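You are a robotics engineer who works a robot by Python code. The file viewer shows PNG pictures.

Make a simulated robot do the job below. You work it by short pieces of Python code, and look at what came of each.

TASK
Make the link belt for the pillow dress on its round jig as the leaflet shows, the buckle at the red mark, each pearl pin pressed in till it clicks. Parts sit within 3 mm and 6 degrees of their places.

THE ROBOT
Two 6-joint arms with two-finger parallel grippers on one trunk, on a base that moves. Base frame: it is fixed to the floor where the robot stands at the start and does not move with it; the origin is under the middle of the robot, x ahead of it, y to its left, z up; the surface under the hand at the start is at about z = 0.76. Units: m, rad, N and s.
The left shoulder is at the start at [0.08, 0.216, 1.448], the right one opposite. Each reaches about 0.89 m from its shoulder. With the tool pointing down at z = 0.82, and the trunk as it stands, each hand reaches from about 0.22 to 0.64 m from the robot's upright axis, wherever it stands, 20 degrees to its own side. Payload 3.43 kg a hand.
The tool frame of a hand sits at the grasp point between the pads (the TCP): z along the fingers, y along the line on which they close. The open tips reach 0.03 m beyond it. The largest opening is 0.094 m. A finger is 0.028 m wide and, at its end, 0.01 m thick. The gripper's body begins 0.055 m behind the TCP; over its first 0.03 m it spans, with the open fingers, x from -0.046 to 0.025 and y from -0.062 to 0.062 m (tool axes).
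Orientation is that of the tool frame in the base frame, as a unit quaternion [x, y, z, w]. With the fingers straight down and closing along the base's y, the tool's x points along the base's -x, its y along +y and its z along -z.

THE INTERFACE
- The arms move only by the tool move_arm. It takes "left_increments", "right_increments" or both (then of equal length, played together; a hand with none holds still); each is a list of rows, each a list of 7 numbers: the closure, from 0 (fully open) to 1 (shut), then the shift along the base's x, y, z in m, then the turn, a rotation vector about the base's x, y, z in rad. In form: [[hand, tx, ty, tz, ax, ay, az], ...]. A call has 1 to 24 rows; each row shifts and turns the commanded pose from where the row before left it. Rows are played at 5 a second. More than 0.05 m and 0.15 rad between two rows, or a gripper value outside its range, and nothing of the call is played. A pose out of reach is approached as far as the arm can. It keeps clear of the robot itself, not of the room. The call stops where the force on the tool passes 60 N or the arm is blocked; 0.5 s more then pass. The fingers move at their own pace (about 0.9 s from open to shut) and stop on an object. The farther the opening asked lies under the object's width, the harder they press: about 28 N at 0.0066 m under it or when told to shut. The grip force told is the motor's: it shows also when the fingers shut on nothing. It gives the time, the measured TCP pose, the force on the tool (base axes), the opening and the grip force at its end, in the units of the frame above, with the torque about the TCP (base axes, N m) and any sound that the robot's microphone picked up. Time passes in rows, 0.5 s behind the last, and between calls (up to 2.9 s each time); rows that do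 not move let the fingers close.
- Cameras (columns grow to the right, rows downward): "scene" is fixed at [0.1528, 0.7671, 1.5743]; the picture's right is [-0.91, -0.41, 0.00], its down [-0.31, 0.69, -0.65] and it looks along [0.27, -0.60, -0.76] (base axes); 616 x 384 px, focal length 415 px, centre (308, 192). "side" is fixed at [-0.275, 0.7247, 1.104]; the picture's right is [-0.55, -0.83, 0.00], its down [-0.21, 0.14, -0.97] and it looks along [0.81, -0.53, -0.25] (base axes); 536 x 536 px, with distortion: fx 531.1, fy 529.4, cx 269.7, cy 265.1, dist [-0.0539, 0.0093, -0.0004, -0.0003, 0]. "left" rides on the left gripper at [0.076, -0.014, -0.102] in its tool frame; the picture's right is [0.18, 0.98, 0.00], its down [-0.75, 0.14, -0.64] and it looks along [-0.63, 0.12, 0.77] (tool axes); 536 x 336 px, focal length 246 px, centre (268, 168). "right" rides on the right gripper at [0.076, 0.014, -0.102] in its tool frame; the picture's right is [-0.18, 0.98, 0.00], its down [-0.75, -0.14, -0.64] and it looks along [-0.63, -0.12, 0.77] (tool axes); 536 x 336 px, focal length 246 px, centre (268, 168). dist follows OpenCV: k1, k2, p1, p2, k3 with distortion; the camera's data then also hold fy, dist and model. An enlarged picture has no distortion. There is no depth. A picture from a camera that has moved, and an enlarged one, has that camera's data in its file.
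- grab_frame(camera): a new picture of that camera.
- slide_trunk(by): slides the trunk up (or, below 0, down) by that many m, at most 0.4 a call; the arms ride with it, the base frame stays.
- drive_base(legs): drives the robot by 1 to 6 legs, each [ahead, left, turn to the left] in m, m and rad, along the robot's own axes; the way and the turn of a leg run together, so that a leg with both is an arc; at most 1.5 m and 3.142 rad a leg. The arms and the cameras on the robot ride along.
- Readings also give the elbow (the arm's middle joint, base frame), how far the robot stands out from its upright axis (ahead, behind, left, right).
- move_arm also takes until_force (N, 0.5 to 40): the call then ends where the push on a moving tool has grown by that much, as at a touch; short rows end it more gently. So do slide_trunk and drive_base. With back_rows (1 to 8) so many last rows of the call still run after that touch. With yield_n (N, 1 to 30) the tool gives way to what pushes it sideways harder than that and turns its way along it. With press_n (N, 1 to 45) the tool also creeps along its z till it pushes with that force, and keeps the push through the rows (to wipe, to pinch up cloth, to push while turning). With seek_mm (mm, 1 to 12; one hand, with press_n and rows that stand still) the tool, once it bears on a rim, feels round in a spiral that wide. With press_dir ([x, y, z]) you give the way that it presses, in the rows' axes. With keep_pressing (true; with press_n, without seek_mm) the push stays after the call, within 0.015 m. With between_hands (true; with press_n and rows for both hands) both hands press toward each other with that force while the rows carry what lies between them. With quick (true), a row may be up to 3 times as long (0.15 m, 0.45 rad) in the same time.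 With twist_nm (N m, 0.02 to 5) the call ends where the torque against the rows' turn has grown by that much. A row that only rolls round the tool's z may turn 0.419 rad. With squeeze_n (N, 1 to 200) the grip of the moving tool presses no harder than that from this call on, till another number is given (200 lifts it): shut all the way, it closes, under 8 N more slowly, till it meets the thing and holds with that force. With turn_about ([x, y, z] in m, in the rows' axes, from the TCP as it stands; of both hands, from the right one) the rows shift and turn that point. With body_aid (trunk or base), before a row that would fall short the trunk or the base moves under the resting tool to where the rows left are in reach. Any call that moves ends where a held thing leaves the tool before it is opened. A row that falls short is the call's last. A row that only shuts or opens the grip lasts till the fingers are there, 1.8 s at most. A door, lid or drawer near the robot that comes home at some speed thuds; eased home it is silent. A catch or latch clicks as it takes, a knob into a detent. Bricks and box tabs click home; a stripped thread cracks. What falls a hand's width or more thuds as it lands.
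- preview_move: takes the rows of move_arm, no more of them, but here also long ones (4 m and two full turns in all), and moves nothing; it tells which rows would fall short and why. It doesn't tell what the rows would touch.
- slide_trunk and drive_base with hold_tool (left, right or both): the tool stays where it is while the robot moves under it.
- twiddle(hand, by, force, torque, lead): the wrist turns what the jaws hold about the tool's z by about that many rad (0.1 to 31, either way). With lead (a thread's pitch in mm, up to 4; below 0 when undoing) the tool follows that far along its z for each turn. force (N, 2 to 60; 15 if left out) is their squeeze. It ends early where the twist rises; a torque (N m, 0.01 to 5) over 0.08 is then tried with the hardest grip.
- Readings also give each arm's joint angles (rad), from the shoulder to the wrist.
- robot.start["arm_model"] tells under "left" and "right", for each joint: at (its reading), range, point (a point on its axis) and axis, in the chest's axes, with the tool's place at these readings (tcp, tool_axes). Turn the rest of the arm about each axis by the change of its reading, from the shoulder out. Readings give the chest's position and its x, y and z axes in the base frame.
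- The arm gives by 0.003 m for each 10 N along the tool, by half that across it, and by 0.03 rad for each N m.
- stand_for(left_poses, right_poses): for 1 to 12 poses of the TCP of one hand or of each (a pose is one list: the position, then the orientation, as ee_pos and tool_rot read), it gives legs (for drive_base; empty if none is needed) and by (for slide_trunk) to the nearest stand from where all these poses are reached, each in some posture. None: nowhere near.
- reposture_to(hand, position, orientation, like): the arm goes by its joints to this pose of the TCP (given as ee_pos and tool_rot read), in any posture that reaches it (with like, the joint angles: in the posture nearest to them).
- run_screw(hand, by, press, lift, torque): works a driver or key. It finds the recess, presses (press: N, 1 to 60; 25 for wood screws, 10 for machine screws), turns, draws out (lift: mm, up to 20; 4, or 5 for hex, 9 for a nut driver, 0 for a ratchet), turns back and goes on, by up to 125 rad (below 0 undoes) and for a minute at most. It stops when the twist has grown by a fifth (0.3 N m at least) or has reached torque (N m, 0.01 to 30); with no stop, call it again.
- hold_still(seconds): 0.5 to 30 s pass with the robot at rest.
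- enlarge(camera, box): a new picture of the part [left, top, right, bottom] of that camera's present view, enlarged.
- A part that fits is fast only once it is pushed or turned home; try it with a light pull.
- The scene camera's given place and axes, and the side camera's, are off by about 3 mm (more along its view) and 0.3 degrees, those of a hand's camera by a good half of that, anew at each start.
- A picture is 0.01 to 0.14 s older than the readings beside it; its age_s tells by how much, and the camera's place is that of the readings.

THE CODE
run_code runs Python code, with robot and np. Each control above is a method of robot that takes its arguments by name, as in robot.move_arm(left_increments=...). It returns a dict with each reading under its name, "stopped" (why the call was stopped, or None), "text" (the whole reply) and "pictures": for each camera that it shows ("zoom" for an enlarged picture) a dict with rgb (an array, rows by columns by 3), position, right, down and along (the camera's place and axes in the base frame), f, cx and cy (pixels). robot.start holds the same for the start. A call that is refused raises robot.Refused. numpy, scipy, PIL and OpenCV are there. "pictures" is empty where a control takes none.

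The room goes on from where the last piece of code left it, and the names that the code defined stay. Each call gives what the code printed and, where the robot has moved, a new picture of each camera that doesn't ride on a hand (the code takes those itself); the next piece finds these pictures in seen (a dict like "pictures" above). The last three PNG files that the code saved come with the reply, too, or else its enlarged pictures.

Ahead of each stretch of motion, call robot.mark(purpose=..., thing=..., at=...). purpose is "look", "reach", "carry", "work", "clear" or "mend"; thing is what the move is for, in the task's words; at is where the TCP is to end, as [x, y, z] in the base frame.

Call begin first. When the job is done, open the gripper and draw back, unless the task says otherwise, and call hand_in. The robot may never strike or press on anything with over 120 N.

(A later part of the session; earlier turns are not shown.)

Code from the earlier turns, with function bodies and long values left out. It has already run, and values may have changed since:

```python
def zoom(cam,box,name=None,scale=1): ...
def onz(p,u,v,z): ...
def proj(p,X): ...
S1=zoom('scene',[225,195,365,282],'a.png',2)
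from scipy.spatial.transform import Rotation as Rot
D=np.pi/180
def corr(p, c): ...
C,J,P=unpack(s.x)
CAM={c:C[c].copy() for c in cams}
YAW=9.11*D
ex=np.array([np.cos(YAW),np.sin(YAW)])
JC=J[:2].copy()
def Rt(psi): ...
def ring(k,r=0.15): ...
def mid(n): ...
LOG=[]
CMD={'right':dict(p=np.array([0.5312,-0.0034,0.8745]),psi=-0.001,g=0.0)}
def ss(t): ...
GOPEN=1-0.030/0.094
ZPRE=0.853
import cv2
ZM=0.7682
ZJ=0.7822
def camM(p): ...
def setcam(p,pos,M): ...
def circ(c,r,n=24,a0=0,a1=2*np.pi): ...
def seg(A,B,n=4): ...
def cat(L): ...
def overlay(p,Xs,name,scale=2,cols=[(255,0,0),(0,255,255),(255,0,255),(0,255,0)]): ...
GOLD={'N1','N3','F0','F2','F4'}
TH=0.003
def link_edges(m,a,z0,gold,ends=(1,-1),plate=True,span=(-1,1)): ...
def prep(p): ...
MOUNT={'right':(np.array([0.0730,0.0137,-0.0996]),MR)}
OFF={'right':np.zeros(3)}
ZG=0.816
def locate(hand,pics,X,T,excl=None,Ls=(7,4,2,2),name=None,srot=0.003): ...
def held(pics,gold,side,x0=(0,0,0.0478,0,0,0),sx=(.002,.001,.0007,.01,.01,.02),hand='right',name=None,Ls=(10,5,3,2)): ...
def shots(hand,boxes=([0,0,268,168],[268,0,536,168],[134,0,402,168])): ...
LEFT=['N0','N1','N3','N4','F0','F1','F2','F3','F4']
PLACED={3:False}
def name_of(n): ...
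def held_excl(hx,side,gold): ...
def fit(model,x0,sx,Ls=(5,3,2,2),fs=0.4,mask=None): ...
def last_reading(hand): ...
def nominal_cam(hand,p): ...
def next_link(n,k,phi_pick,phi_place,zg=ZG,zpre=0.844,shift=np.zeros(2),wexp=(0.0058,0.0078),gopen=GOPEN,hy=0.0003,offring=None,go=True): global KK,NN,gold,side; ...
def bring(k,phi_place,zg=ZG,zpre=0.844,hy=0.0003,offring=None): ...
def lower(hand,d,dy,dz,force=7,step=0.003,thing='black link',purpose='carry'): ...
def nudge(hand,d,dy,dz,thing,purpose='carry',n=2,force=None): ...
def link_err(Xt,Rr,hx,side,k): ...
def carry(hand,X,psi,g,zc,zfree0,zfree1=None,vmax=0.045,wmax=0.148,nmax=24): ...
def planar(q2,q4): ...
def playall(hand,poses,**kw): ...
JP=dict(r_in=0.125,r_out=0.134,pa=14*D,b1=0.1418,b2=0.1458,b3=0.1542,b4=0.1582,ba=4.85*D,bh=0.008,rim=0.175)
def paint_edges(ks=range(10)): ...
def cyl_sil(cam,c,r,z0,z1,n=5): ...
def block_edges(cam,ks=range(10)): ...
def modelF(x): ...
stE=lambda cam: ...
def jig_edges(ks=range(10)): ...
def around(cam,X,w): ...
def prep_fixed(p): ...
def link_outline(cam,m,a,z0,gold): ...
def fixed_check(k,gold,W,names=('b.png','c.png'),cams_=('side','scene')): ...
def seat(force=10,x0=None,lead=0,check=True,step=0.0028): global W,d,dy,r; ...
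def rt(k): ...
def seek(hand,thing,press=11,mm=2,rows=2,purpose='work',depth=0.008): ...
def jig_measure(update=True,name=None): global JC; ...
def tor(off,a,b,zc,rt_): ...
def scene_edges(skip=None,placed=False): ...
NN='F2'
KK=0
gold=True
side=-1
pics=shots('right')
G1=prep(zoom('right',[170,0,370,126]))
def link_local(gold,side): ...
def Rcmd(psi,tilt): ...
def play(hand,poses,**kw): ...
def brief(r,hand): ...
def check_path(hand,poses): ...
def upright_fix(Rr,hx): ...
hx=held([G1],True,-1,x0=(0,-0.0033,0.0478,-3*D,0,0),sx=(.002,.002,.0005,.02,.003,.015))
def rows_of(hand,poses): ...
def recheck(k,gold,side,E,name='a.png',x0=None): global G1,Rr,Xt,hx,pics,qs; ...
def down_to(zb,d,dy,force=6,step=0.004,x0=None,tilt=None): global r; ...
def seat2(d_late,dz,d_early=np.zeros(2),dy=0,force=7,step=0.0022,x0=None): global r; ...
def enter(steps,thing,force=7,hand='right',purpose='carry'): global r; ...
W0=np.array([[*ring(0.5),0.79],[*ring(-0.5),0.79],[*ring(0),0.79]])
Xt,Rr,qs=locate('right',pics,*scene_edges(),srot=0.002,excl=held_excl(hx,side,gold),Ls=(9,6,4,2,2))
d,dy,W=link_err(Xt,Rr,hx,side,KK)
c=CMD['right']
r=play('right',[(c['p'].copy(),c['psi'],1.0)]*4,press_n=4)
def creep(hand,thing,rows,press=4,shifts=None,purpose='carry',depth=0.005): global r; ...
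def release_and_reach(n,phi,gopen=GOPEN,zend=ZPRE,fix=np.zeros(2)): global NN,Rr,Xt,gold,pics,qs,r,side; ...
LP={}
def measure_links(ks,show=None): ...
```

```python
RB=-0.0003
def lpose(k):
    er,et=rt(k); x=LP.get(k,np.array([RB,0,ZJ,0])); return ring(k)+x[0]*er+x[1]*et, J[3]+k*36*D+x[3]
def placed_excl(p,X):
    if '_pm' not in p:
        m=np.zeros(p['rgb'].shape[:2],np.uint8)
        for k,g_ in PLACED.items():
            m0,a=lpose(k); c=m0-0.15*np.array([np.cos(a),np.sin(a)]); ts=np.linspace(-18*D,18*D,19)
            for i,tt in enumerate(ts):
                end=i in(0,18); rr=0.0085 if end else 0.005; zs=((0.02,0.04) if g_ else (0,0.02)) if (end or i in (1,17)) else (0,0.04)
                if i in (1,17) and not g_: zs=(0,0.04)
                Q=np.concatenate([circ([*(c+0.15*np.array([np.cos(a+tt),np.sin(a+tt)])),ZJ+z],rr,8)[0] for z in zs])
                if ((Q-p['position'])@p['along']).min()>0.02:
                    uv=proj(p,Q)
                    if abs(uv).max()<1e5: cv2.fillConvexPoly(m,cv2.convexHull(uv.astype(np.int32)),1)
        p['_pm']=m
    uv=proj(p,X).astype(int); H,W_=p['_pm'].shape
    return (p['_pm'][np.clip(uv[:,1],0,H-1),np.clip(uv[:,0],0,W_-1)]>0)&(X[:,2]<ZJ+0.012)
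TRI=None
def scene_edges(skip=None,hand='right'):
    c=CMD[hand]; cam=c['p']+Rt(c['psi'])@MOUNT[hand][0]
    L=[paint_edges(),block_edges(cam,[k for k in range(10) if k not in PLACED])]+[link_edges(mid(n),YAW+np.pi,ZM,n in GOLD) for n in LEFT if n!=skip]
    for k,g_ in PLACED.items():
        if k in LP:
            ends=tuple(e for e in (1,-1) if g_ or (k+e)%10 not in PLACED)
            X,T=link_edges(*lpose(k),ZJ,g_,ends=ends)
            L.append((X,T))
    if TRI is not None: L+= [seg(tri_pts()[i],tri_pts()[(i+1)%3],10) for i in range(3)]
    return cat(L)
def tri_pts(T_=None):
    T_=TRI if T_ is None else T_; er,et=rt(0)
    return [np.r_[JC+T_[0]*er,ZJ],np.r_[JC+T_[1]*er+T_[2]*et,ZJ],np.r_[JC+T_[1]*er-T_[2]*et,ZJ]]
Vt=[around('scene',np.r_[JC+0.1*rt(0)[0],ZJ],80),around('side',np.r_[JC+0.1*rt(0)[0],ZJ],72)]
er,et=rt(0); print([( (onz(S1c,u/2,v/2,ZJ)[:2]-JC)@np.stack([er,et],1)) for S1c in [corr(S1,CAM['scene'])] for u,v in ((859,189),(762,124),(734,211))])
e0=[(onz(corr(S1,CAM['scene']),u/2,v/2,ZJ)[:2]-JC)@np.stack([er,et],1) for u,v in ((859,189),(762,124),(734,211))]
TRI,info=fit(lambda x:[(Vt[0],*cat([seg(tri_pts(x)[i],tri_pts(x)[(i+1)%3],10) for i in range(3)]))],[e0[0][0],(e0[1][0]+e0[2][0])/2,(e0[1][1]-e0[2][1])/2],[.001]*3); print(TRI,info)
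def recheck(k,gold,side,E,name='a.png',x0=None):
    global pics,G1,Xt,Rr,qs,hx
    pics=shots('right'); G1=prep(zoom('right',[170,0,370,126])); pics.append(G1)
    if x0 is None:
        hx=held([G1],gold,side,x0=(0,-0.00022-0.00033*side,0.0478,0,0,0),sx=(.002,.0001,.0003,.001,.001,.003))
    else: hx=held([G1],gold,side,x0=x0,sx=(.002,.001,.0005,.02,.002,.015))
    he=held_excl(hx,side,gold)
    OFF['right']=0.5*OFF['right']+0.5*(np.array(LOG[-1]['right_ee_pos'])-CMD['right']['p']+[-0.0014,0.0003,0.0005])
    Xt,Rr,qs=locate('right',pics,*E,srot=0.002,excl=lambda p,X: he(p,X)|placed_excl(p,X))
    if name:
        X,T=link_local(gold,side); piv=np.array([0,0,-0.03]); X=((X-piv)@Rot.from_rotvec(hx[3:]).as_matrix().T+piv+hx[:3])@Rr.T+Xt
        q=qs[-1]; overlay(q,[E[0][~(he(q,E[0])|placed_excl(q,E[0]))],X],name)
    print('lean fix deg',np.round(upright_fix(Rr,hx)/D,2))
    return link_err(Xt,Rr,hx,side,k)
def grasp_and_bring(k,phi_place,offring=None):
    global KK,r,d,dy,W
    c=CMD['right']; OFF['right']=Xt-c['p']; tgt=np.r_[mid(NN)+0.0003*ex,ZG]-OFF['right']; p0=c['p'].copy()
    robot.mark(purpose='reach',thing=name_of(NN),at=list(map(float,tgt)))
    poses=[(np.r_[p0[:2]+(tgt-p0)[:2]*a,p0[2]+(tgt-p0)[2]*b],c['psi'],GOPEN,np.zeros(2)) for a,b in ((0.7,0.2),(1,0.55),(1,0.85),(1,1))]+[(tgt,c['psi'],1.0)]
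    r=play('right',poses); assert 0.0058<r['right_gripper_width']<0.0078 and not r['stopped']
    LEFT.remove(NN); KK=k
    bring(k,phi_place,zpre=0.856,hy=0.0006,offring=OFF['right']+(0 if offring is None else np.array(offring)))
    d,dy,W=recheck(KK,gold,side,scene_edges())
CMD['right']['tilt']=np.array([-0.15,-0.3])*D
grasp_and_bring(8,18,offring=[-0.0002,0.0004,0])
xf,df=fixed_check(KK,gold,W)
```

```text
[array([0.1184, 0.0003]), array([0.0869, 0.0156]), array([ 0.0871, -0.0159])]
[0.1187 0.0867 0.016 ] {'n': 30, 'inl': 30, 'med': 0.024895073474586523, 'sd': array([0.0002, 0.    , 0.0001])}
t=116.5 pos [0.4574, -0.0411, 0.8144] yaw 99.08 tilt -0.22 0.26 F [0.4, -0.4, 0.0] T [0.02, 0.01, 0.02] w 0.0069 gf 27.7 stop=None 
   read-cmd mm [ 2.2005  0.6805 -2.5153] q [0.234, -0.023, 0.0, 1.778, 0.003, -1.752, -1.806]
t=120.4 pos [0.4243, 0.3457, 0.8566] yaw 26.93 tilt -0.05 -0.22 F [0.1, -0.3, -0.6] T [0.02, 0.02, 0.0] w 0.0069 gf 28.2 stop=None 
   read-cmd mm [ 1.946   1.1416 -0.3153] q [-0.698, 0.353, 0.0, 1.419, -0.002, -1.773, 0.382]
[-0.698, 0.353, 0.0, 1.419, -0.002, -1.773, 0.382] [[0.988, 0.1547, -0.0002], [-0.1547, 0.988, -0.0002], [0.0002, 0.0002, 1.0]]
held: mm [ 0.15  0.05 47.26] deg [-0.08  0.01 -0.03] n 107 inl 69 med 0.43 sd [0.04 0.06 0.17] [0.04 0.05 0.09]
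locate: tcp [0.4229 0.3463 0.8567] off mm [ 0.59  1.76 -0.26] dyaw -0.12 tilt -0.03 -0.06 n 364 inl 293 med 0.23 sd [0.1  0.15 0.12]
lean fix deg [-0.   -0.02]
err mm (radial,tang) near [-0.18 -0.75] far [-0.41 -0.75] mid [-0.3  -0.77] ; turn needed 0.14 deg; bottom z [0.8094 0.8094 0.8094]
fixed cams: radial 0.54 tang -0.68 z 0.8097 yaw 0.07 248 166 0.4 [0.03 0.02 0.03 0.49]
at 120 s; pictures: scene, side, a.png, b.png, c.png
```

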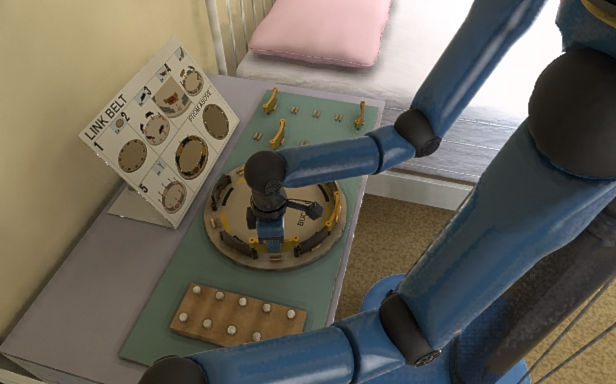

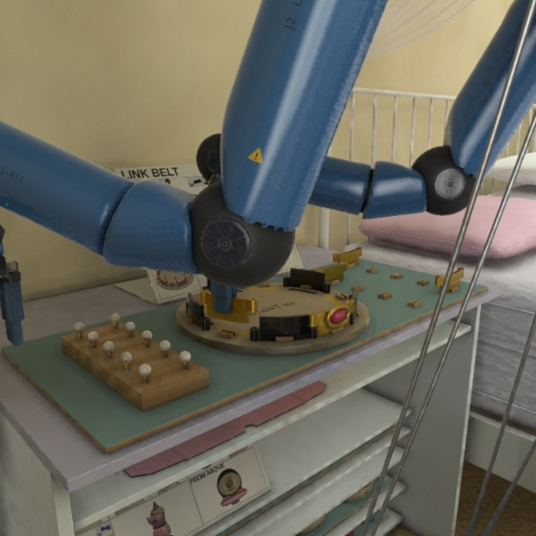

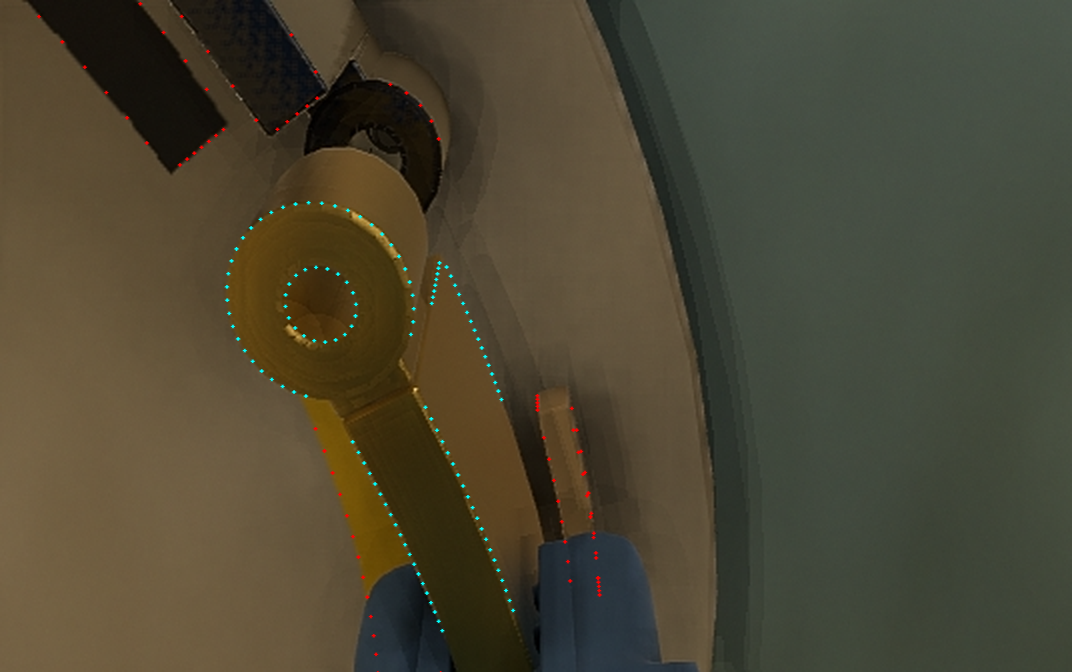

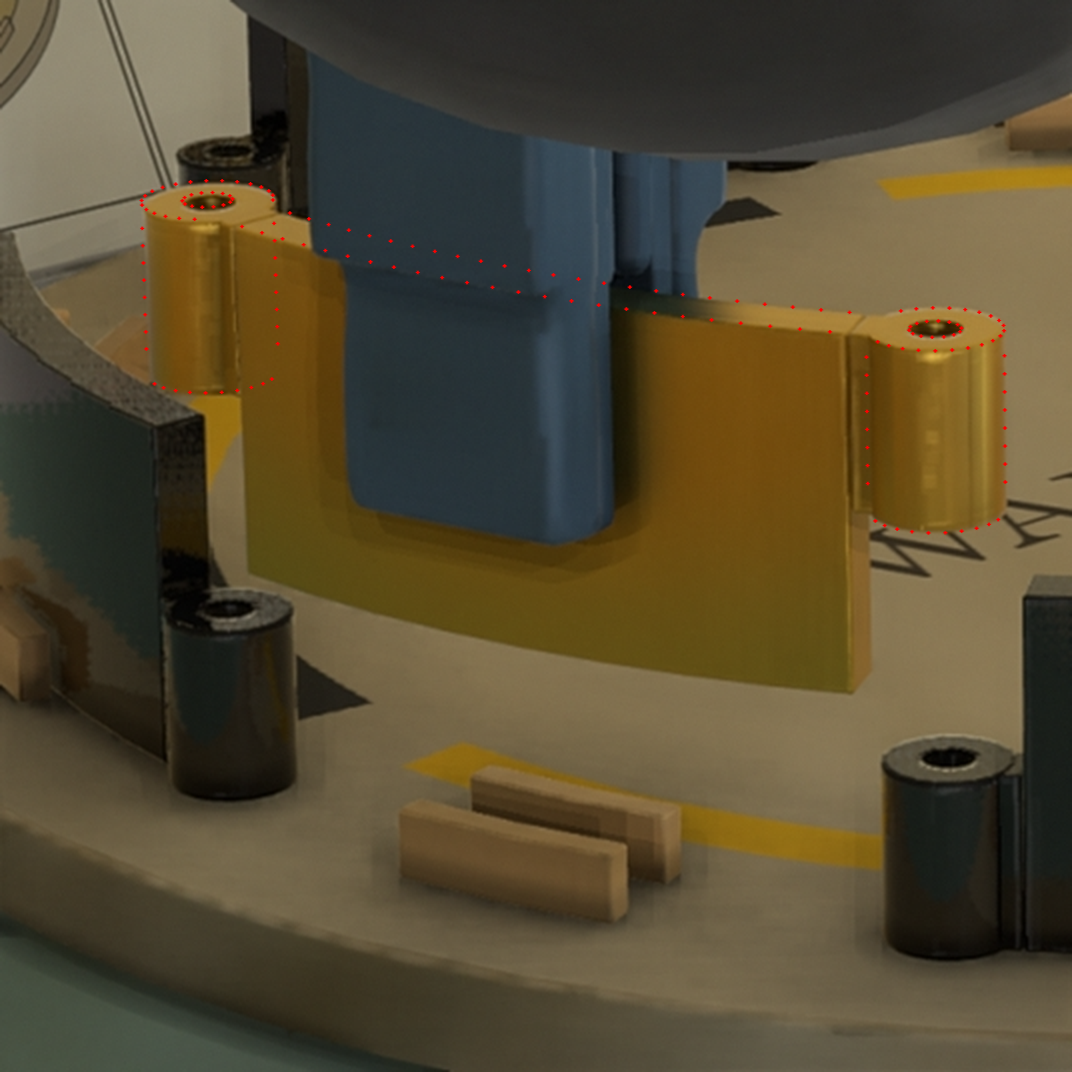

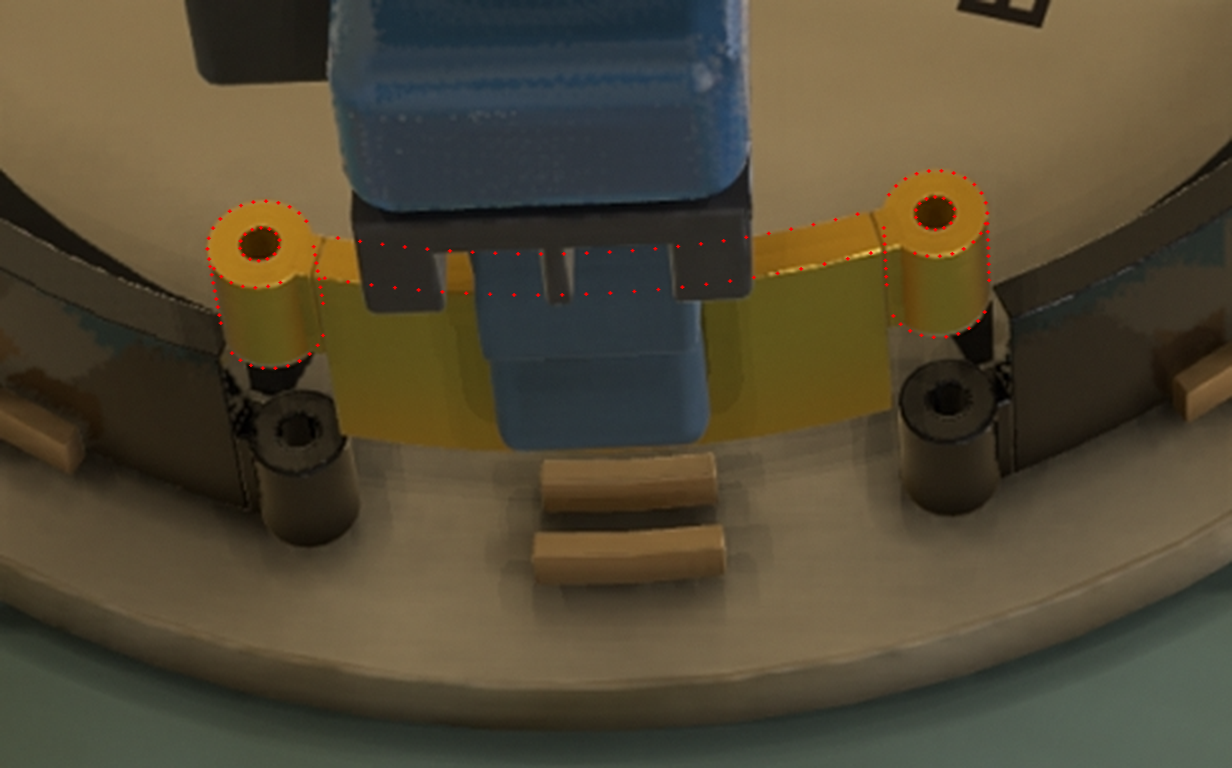

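```python
Gz=prep(zoom('right',[200,25,320,100]))
hx2=held([Gz],True,-1,x0=(0,0.0001,0.047,0,0,0),sx=(.002,.001,.001,.02,.003,.015),name='a.png',Ls=(12,6,3,3))
link_err(Xt,Rr,hx2,side,KK)
print(Xt, pics[0]['position'], qs[0]['position'])
X=link_outline(qs[0]['position'],ring(8)+xf[0]*rt(8)[0]+xf[1]*rt(8)[1],J[3]+8*36*D+xf[3],xf[2],True)[0]
overlay(qs[-1],[X],'b.png'); overlay(qs[3],[scene_edges()[0]],'c.png')
```

```text
held: mm [ 0.03 -0.49 47.2 ] deg [-0.53  0.01  0.68] n 80 inl 48 med 0.51 sd [0.04 0.07 0.19] [0.06 0.16 0.1 ]
err mm (radial,tang) near [ 0.09 -0.79] far [-1.28 -0.77] mid [-0.6  -0.89] ; turn needed 0.85 deg; bottom z [0.8094 0.8094 0.8095]
[0.4229 0.3463 0.8567] [0.3478 0.3239 0.96  ] [0.3516 0.3255 0.9562]
at 120 s; pictures: a.png, b.png, c.png
```

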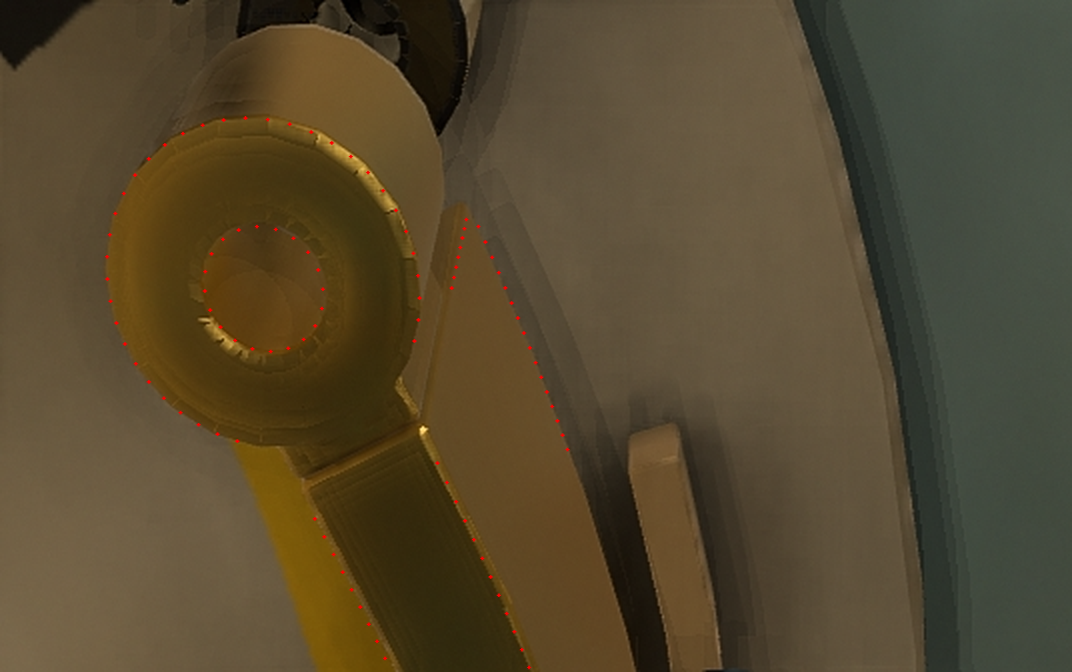

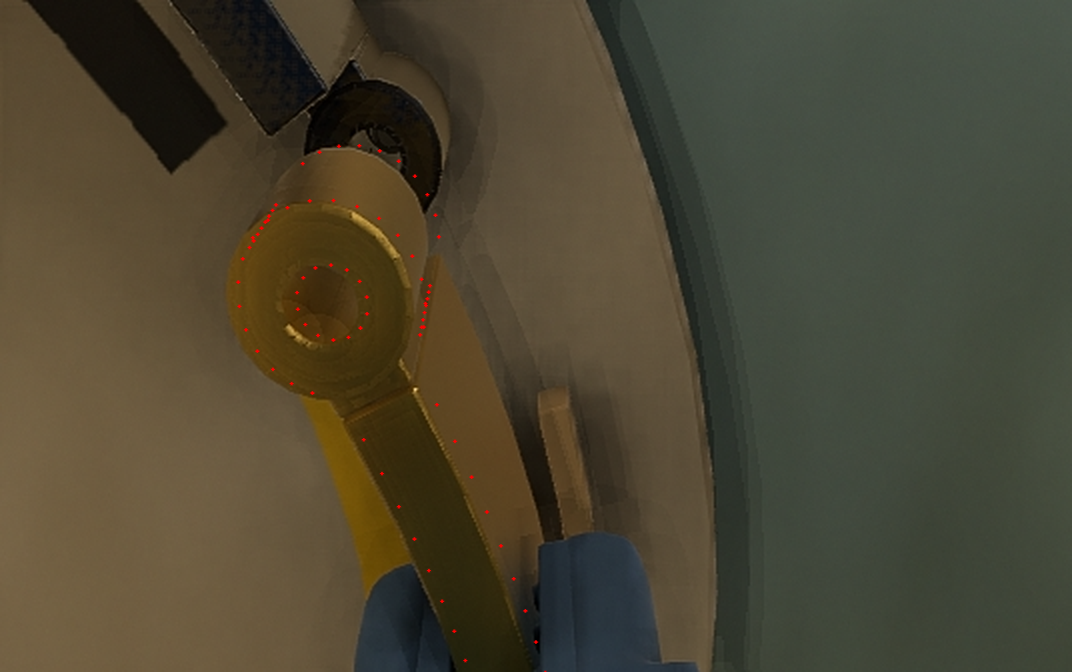

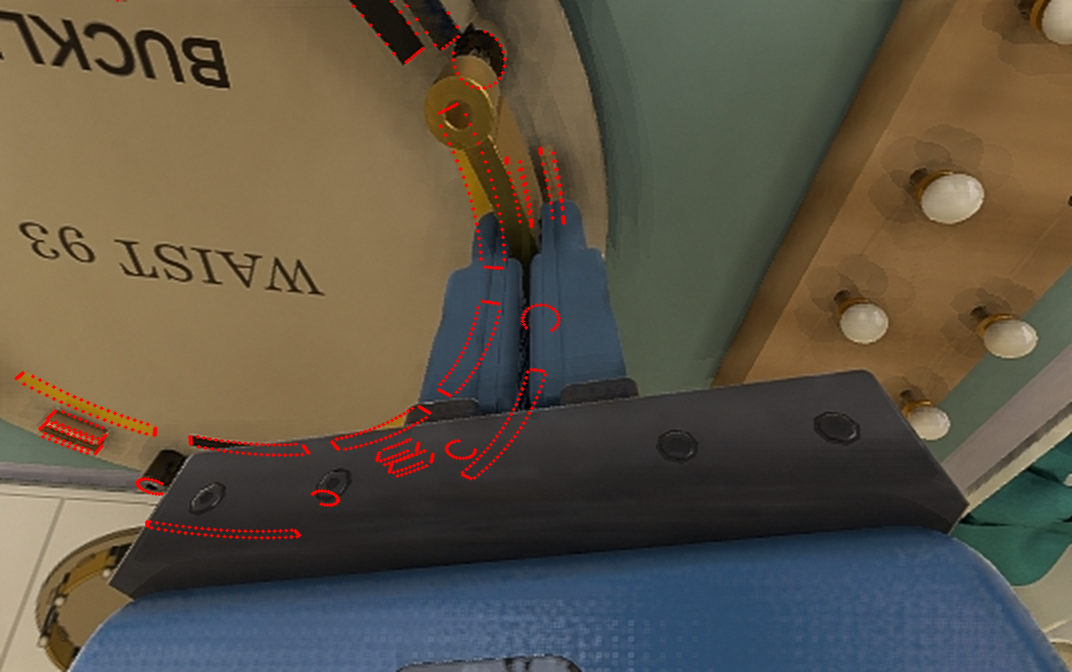

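```python
d,dy,W=recheck(KK,gold,side,scene_edges())
xf,df=fixed_check(KK,gold,W)
for cm in ('side','scene'): fixed_check(KK,gold,W,names=(None,None),cams_=(cm,))
```

```text
held: mm [ 0.16  0.06 47.26] deg [-0.08  0.01 -0.04] n 103 inl 67 med 0.48 sd [0.05 0.06 0.18] [0.04 0.05 0.09]
locate: tcp [0.4229 0.3463 0.8566] off mm [ 0.59  1.77 -0.29] dyaw -0.12 tilt -0.03 -0.07 n 361 inl 291 med 0.23 sd [0.1  0.14 0.12]
lean fix deg [ 0.   -0.02]
err mm (radial,tang) near [-0.18 -0.75] far [-0.38 -0.74] mid [-0.28 -0.76] ; turn needed 0.13 deg; bottom z [0.8094 0.8094 0.8094]
fixed cams: radial 0.55 tang -0.68 z 0.8097 yaw 0.07 249 165 0.4 [0.03 0.02 0.03 0.49]
fixed cams: radial -4.29 tang -3.69 z 0.8077 yaw 0.45 121 97 0.33 [0.48 0.31 0.19 0.94]
fixed cams: radial 0.08 tang -0.71 z 0.8090 yaw 0.04 132 103 0.22 [0.2  0.03 0.29 0.53]
at 120 s; pictures: a.png, b.png, c.png
```

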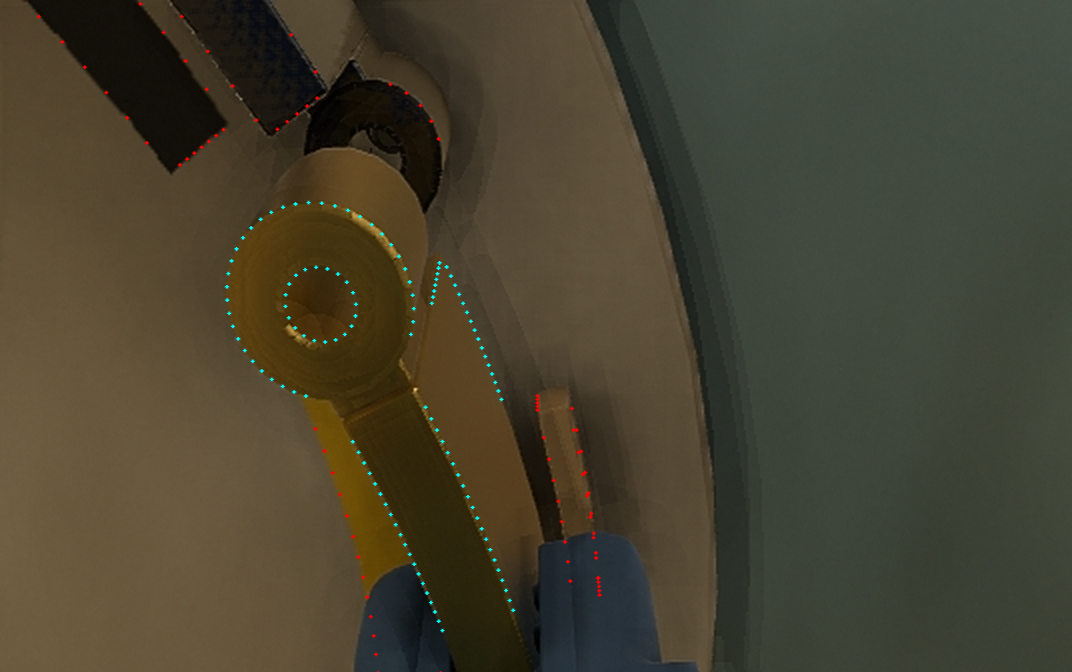

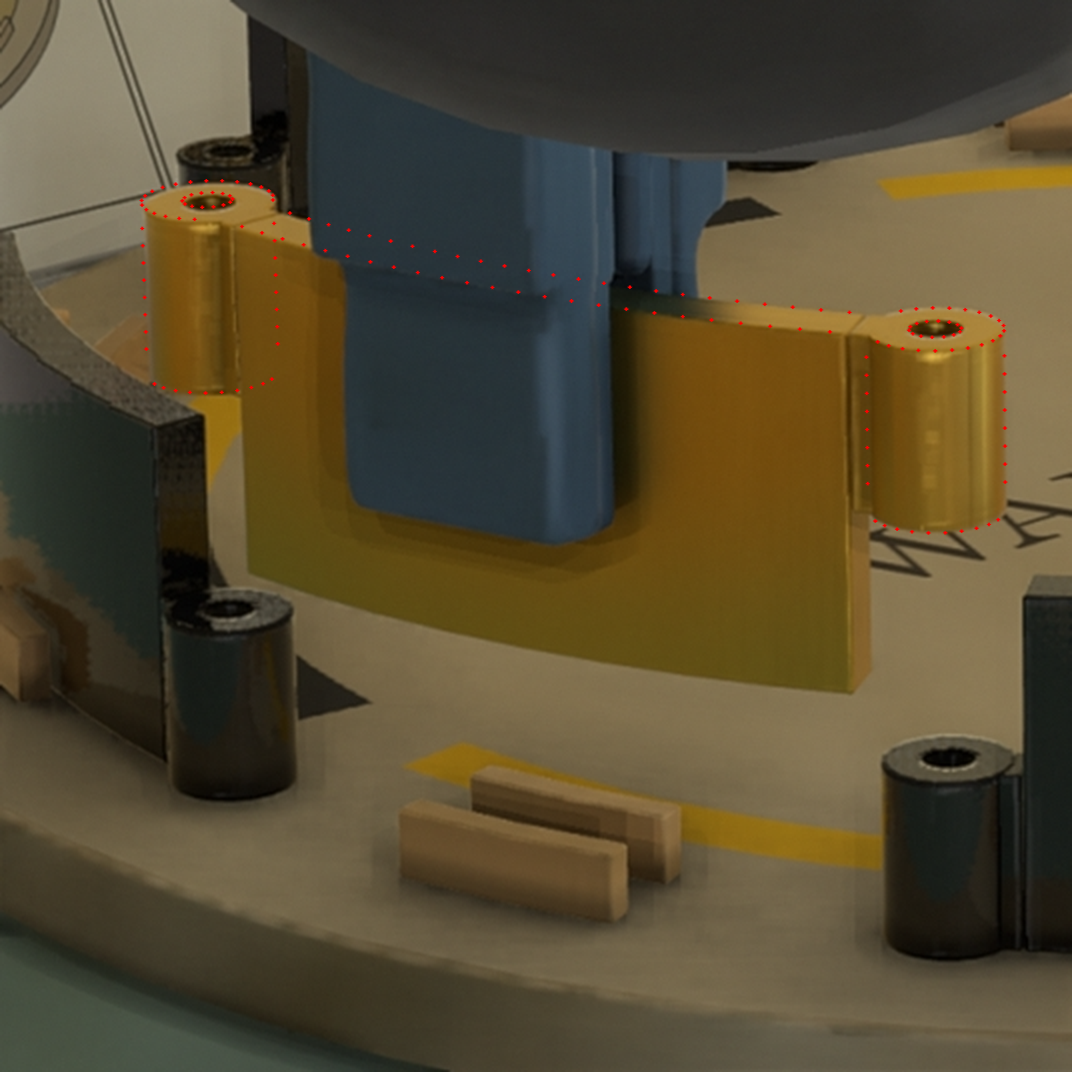

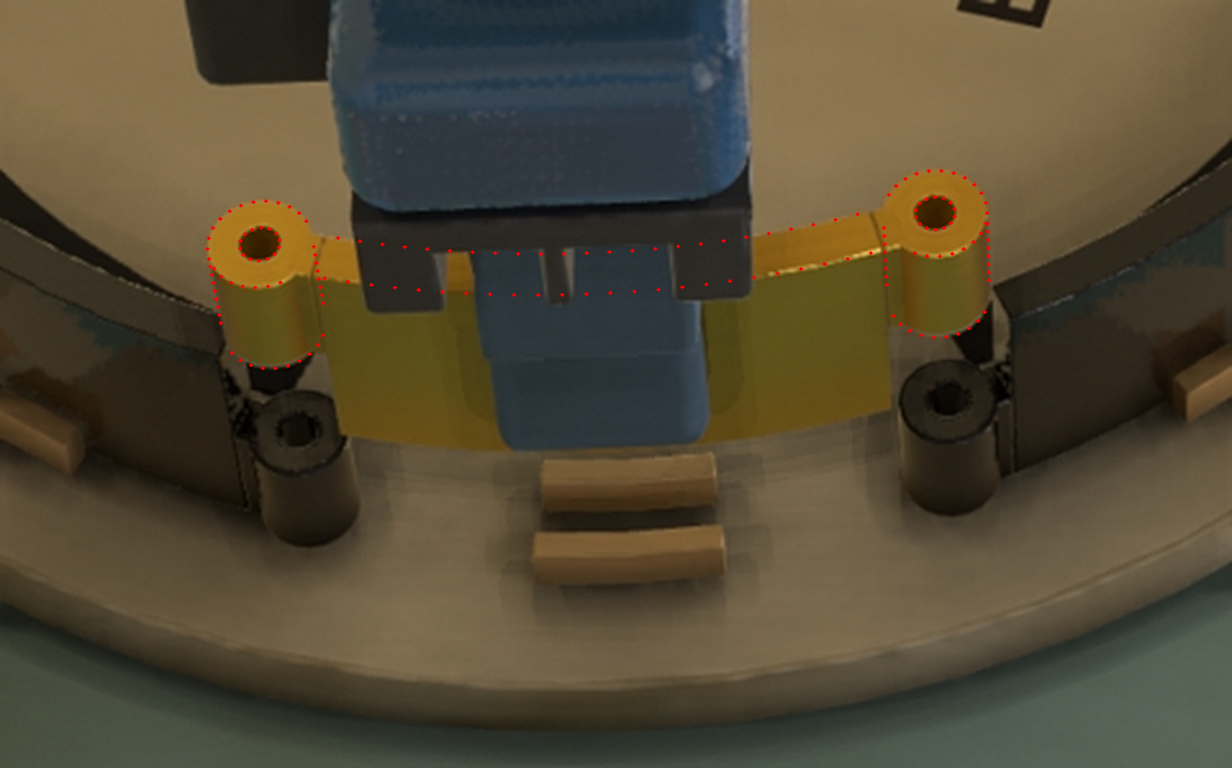

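```python
er,et=rt(KK)
d,dy,W=down_to(0.7918,0.0007*et,0)
xf,df=fixed_check(KK,gold,W,names=(None,'c.png'))
def gapview(name='b.png'):
    Zg=zoom('right',[245,65,305,103] if side<0 else [240,62,300,100]); q=setcam(Zg,qs[0]['position'],camM(qs[0]))
    q['rgb']=np.clip((Zg['rgb']/255.)**0.65*255,0,255).astype(np.uint8); a=J[3]+KK*36*D
    rr=0.15+TH if side<0 else 0.15-TH
    X,T=circ([0,0.15*side,0],rr,60,-side*90*D-14*D,-side*90*D+14*D); X=(X+hx[:3])@Rr.T+Xt
    overlay(q,[circ([*JC,ZJ+JP['bh']],JP['b3' if side<0 else 'b2'],12,a-JP['ba'],a+JP['ba'])[0],X[::2]],name)
gapview()
```

```text
t=121.9 pos [0.4242, 0.3472, 0.8378] yaw 26.93 tilt -0.05 -0.22 F [0.0, 0.0, -0.5] T [0.03, 0.01, 0.01] w 0.0069 gf 27.7 stop=None 
   read-cmd mm [ 2.4689  2.9611 -1.5493] q [-0.7, 0.349, 0.0, 1.367, -0.002, -1.719, 0.386]
held: mm [ 0.2  -0.05 47.09] deg [-0.12 -0.    0.11] n 99 inl 61 med 0.33 sd [0.04 0.06 0.19] [0.04 0.05 0.07]
locate: tcp [0.4219 0.3471 0.8388] off mm [ 0.21  2.83 -0.54] dyaw -0.05 tilt -0.03 -0.02 n 315 inl 247 med 0.29 sd [0.09 0.16 0.18]
lean fix deg [-0.09 -0.02]
err mm (radial,tang) near [ 0.95 -0.17] far [ 0.62 -0.16] mid [ 0.78 -0.19] ; turn needed 0.21 deg; bottom z [0.7917 0.7917 0.7917]
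fixed cams: radial 0.62 tang -0.39 z 0.7914 yaw 0.10 248 168 0.39 [0.03 0.03 0.03 0.49]
at 122 s; pictures: scene, side, a.png, c.png, b.png
```

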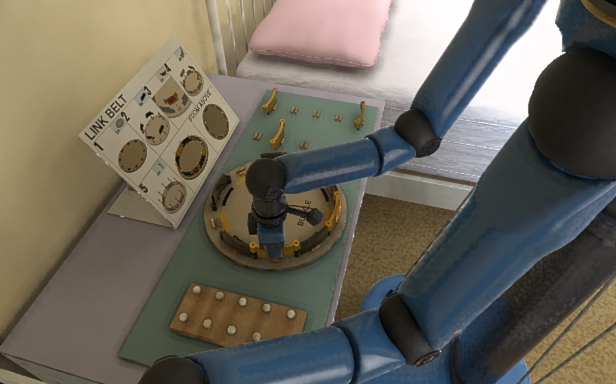

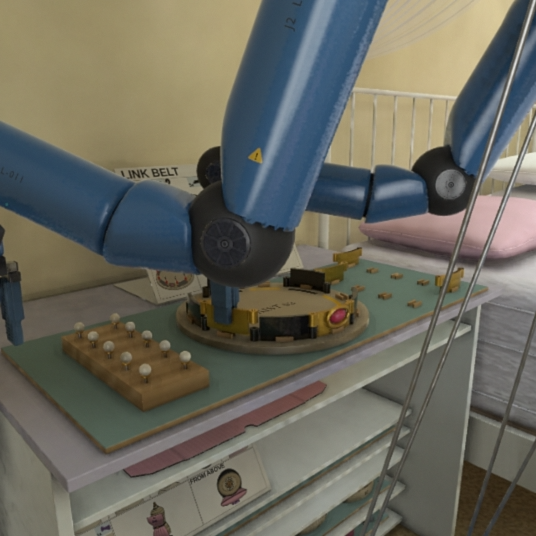

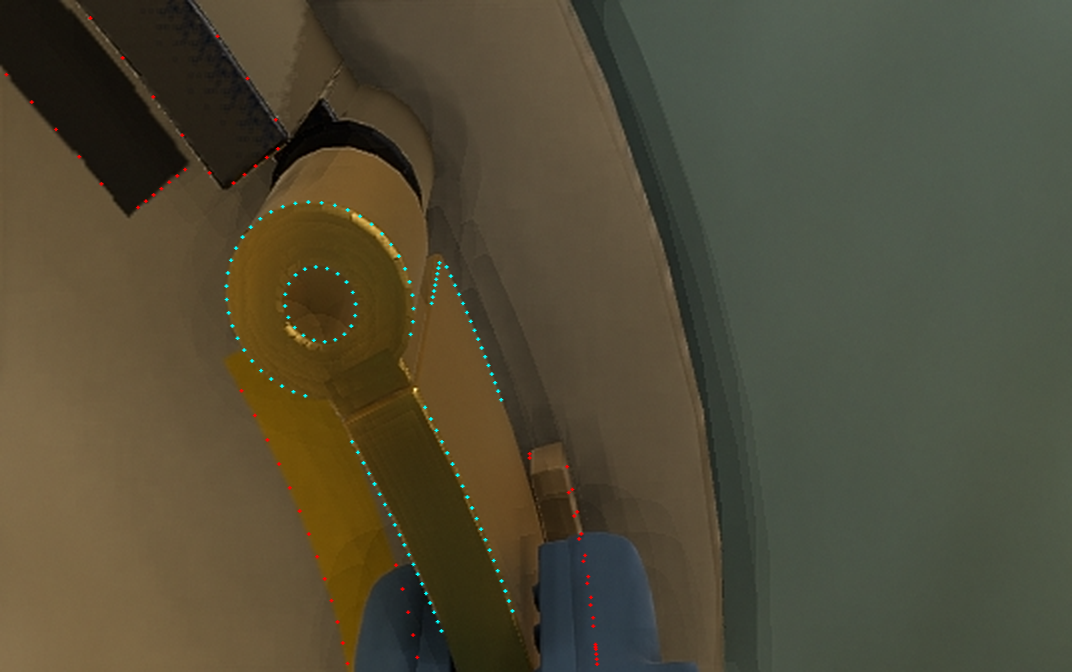

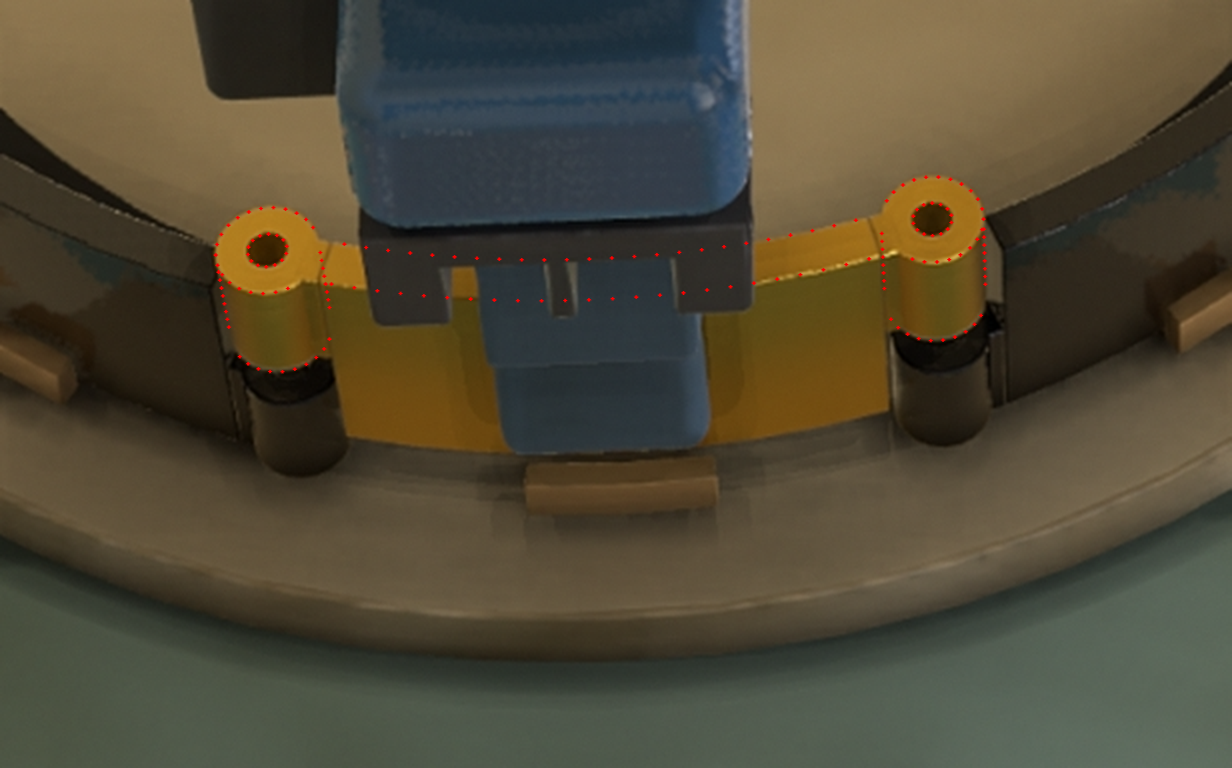

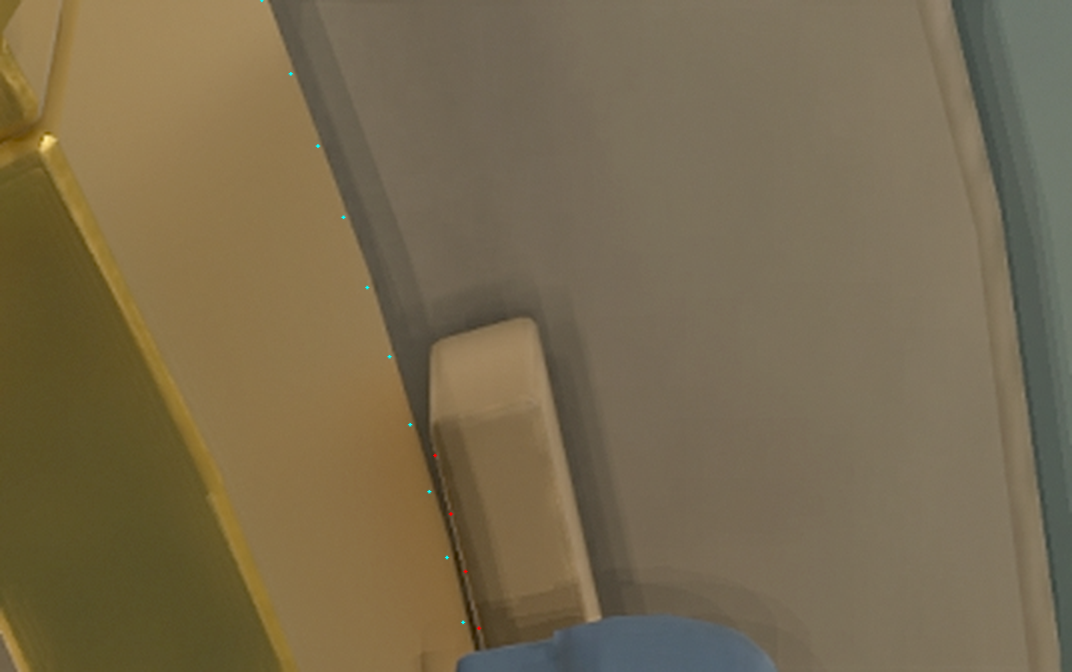

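```python
OFF['right']=Xt-CMD['right']['p']
s1=-0.00085*er+0.0003*et
creep('right','gold link',14,shifts=[s1]*14,depth=0.0095)
W0=np.array([[*ring(KK+0.5),0],[*ring(KK-0.5),0],[*ring(KK),0]]); W0[:,2]=ZJ if r['right_ee_pos'][2]<0.832 else r['right_ee_pos'][2]-0.0468
xf,df=fixed_check(KK,gold,W0)
```

```text
t=124.9 pos [0.4245, 0.3456, 0.8281] yaw 27.07 tilt -0.11 0.03 F [0.0, 1.2, 3.3] T [0.12, -0.06, 0.0] w 0.0069 gf 28.2 stop=None {'right_mean force': [-0.35, 1.36, 1.91]}
   read-cmd mm [  2.6479   2.2543 -11.2493] q [-0.698, 0.344, 0.0, 1.347, -0.002, -1.689, 0.382]
fixed cams: radial -0.08 tang -0.21 z 0.7822 yaw -0.07 254 215 0.17 [0.03 0.02 0.02 0.38]
at 125 s; pictures: scene, side, b.png, c.png
```

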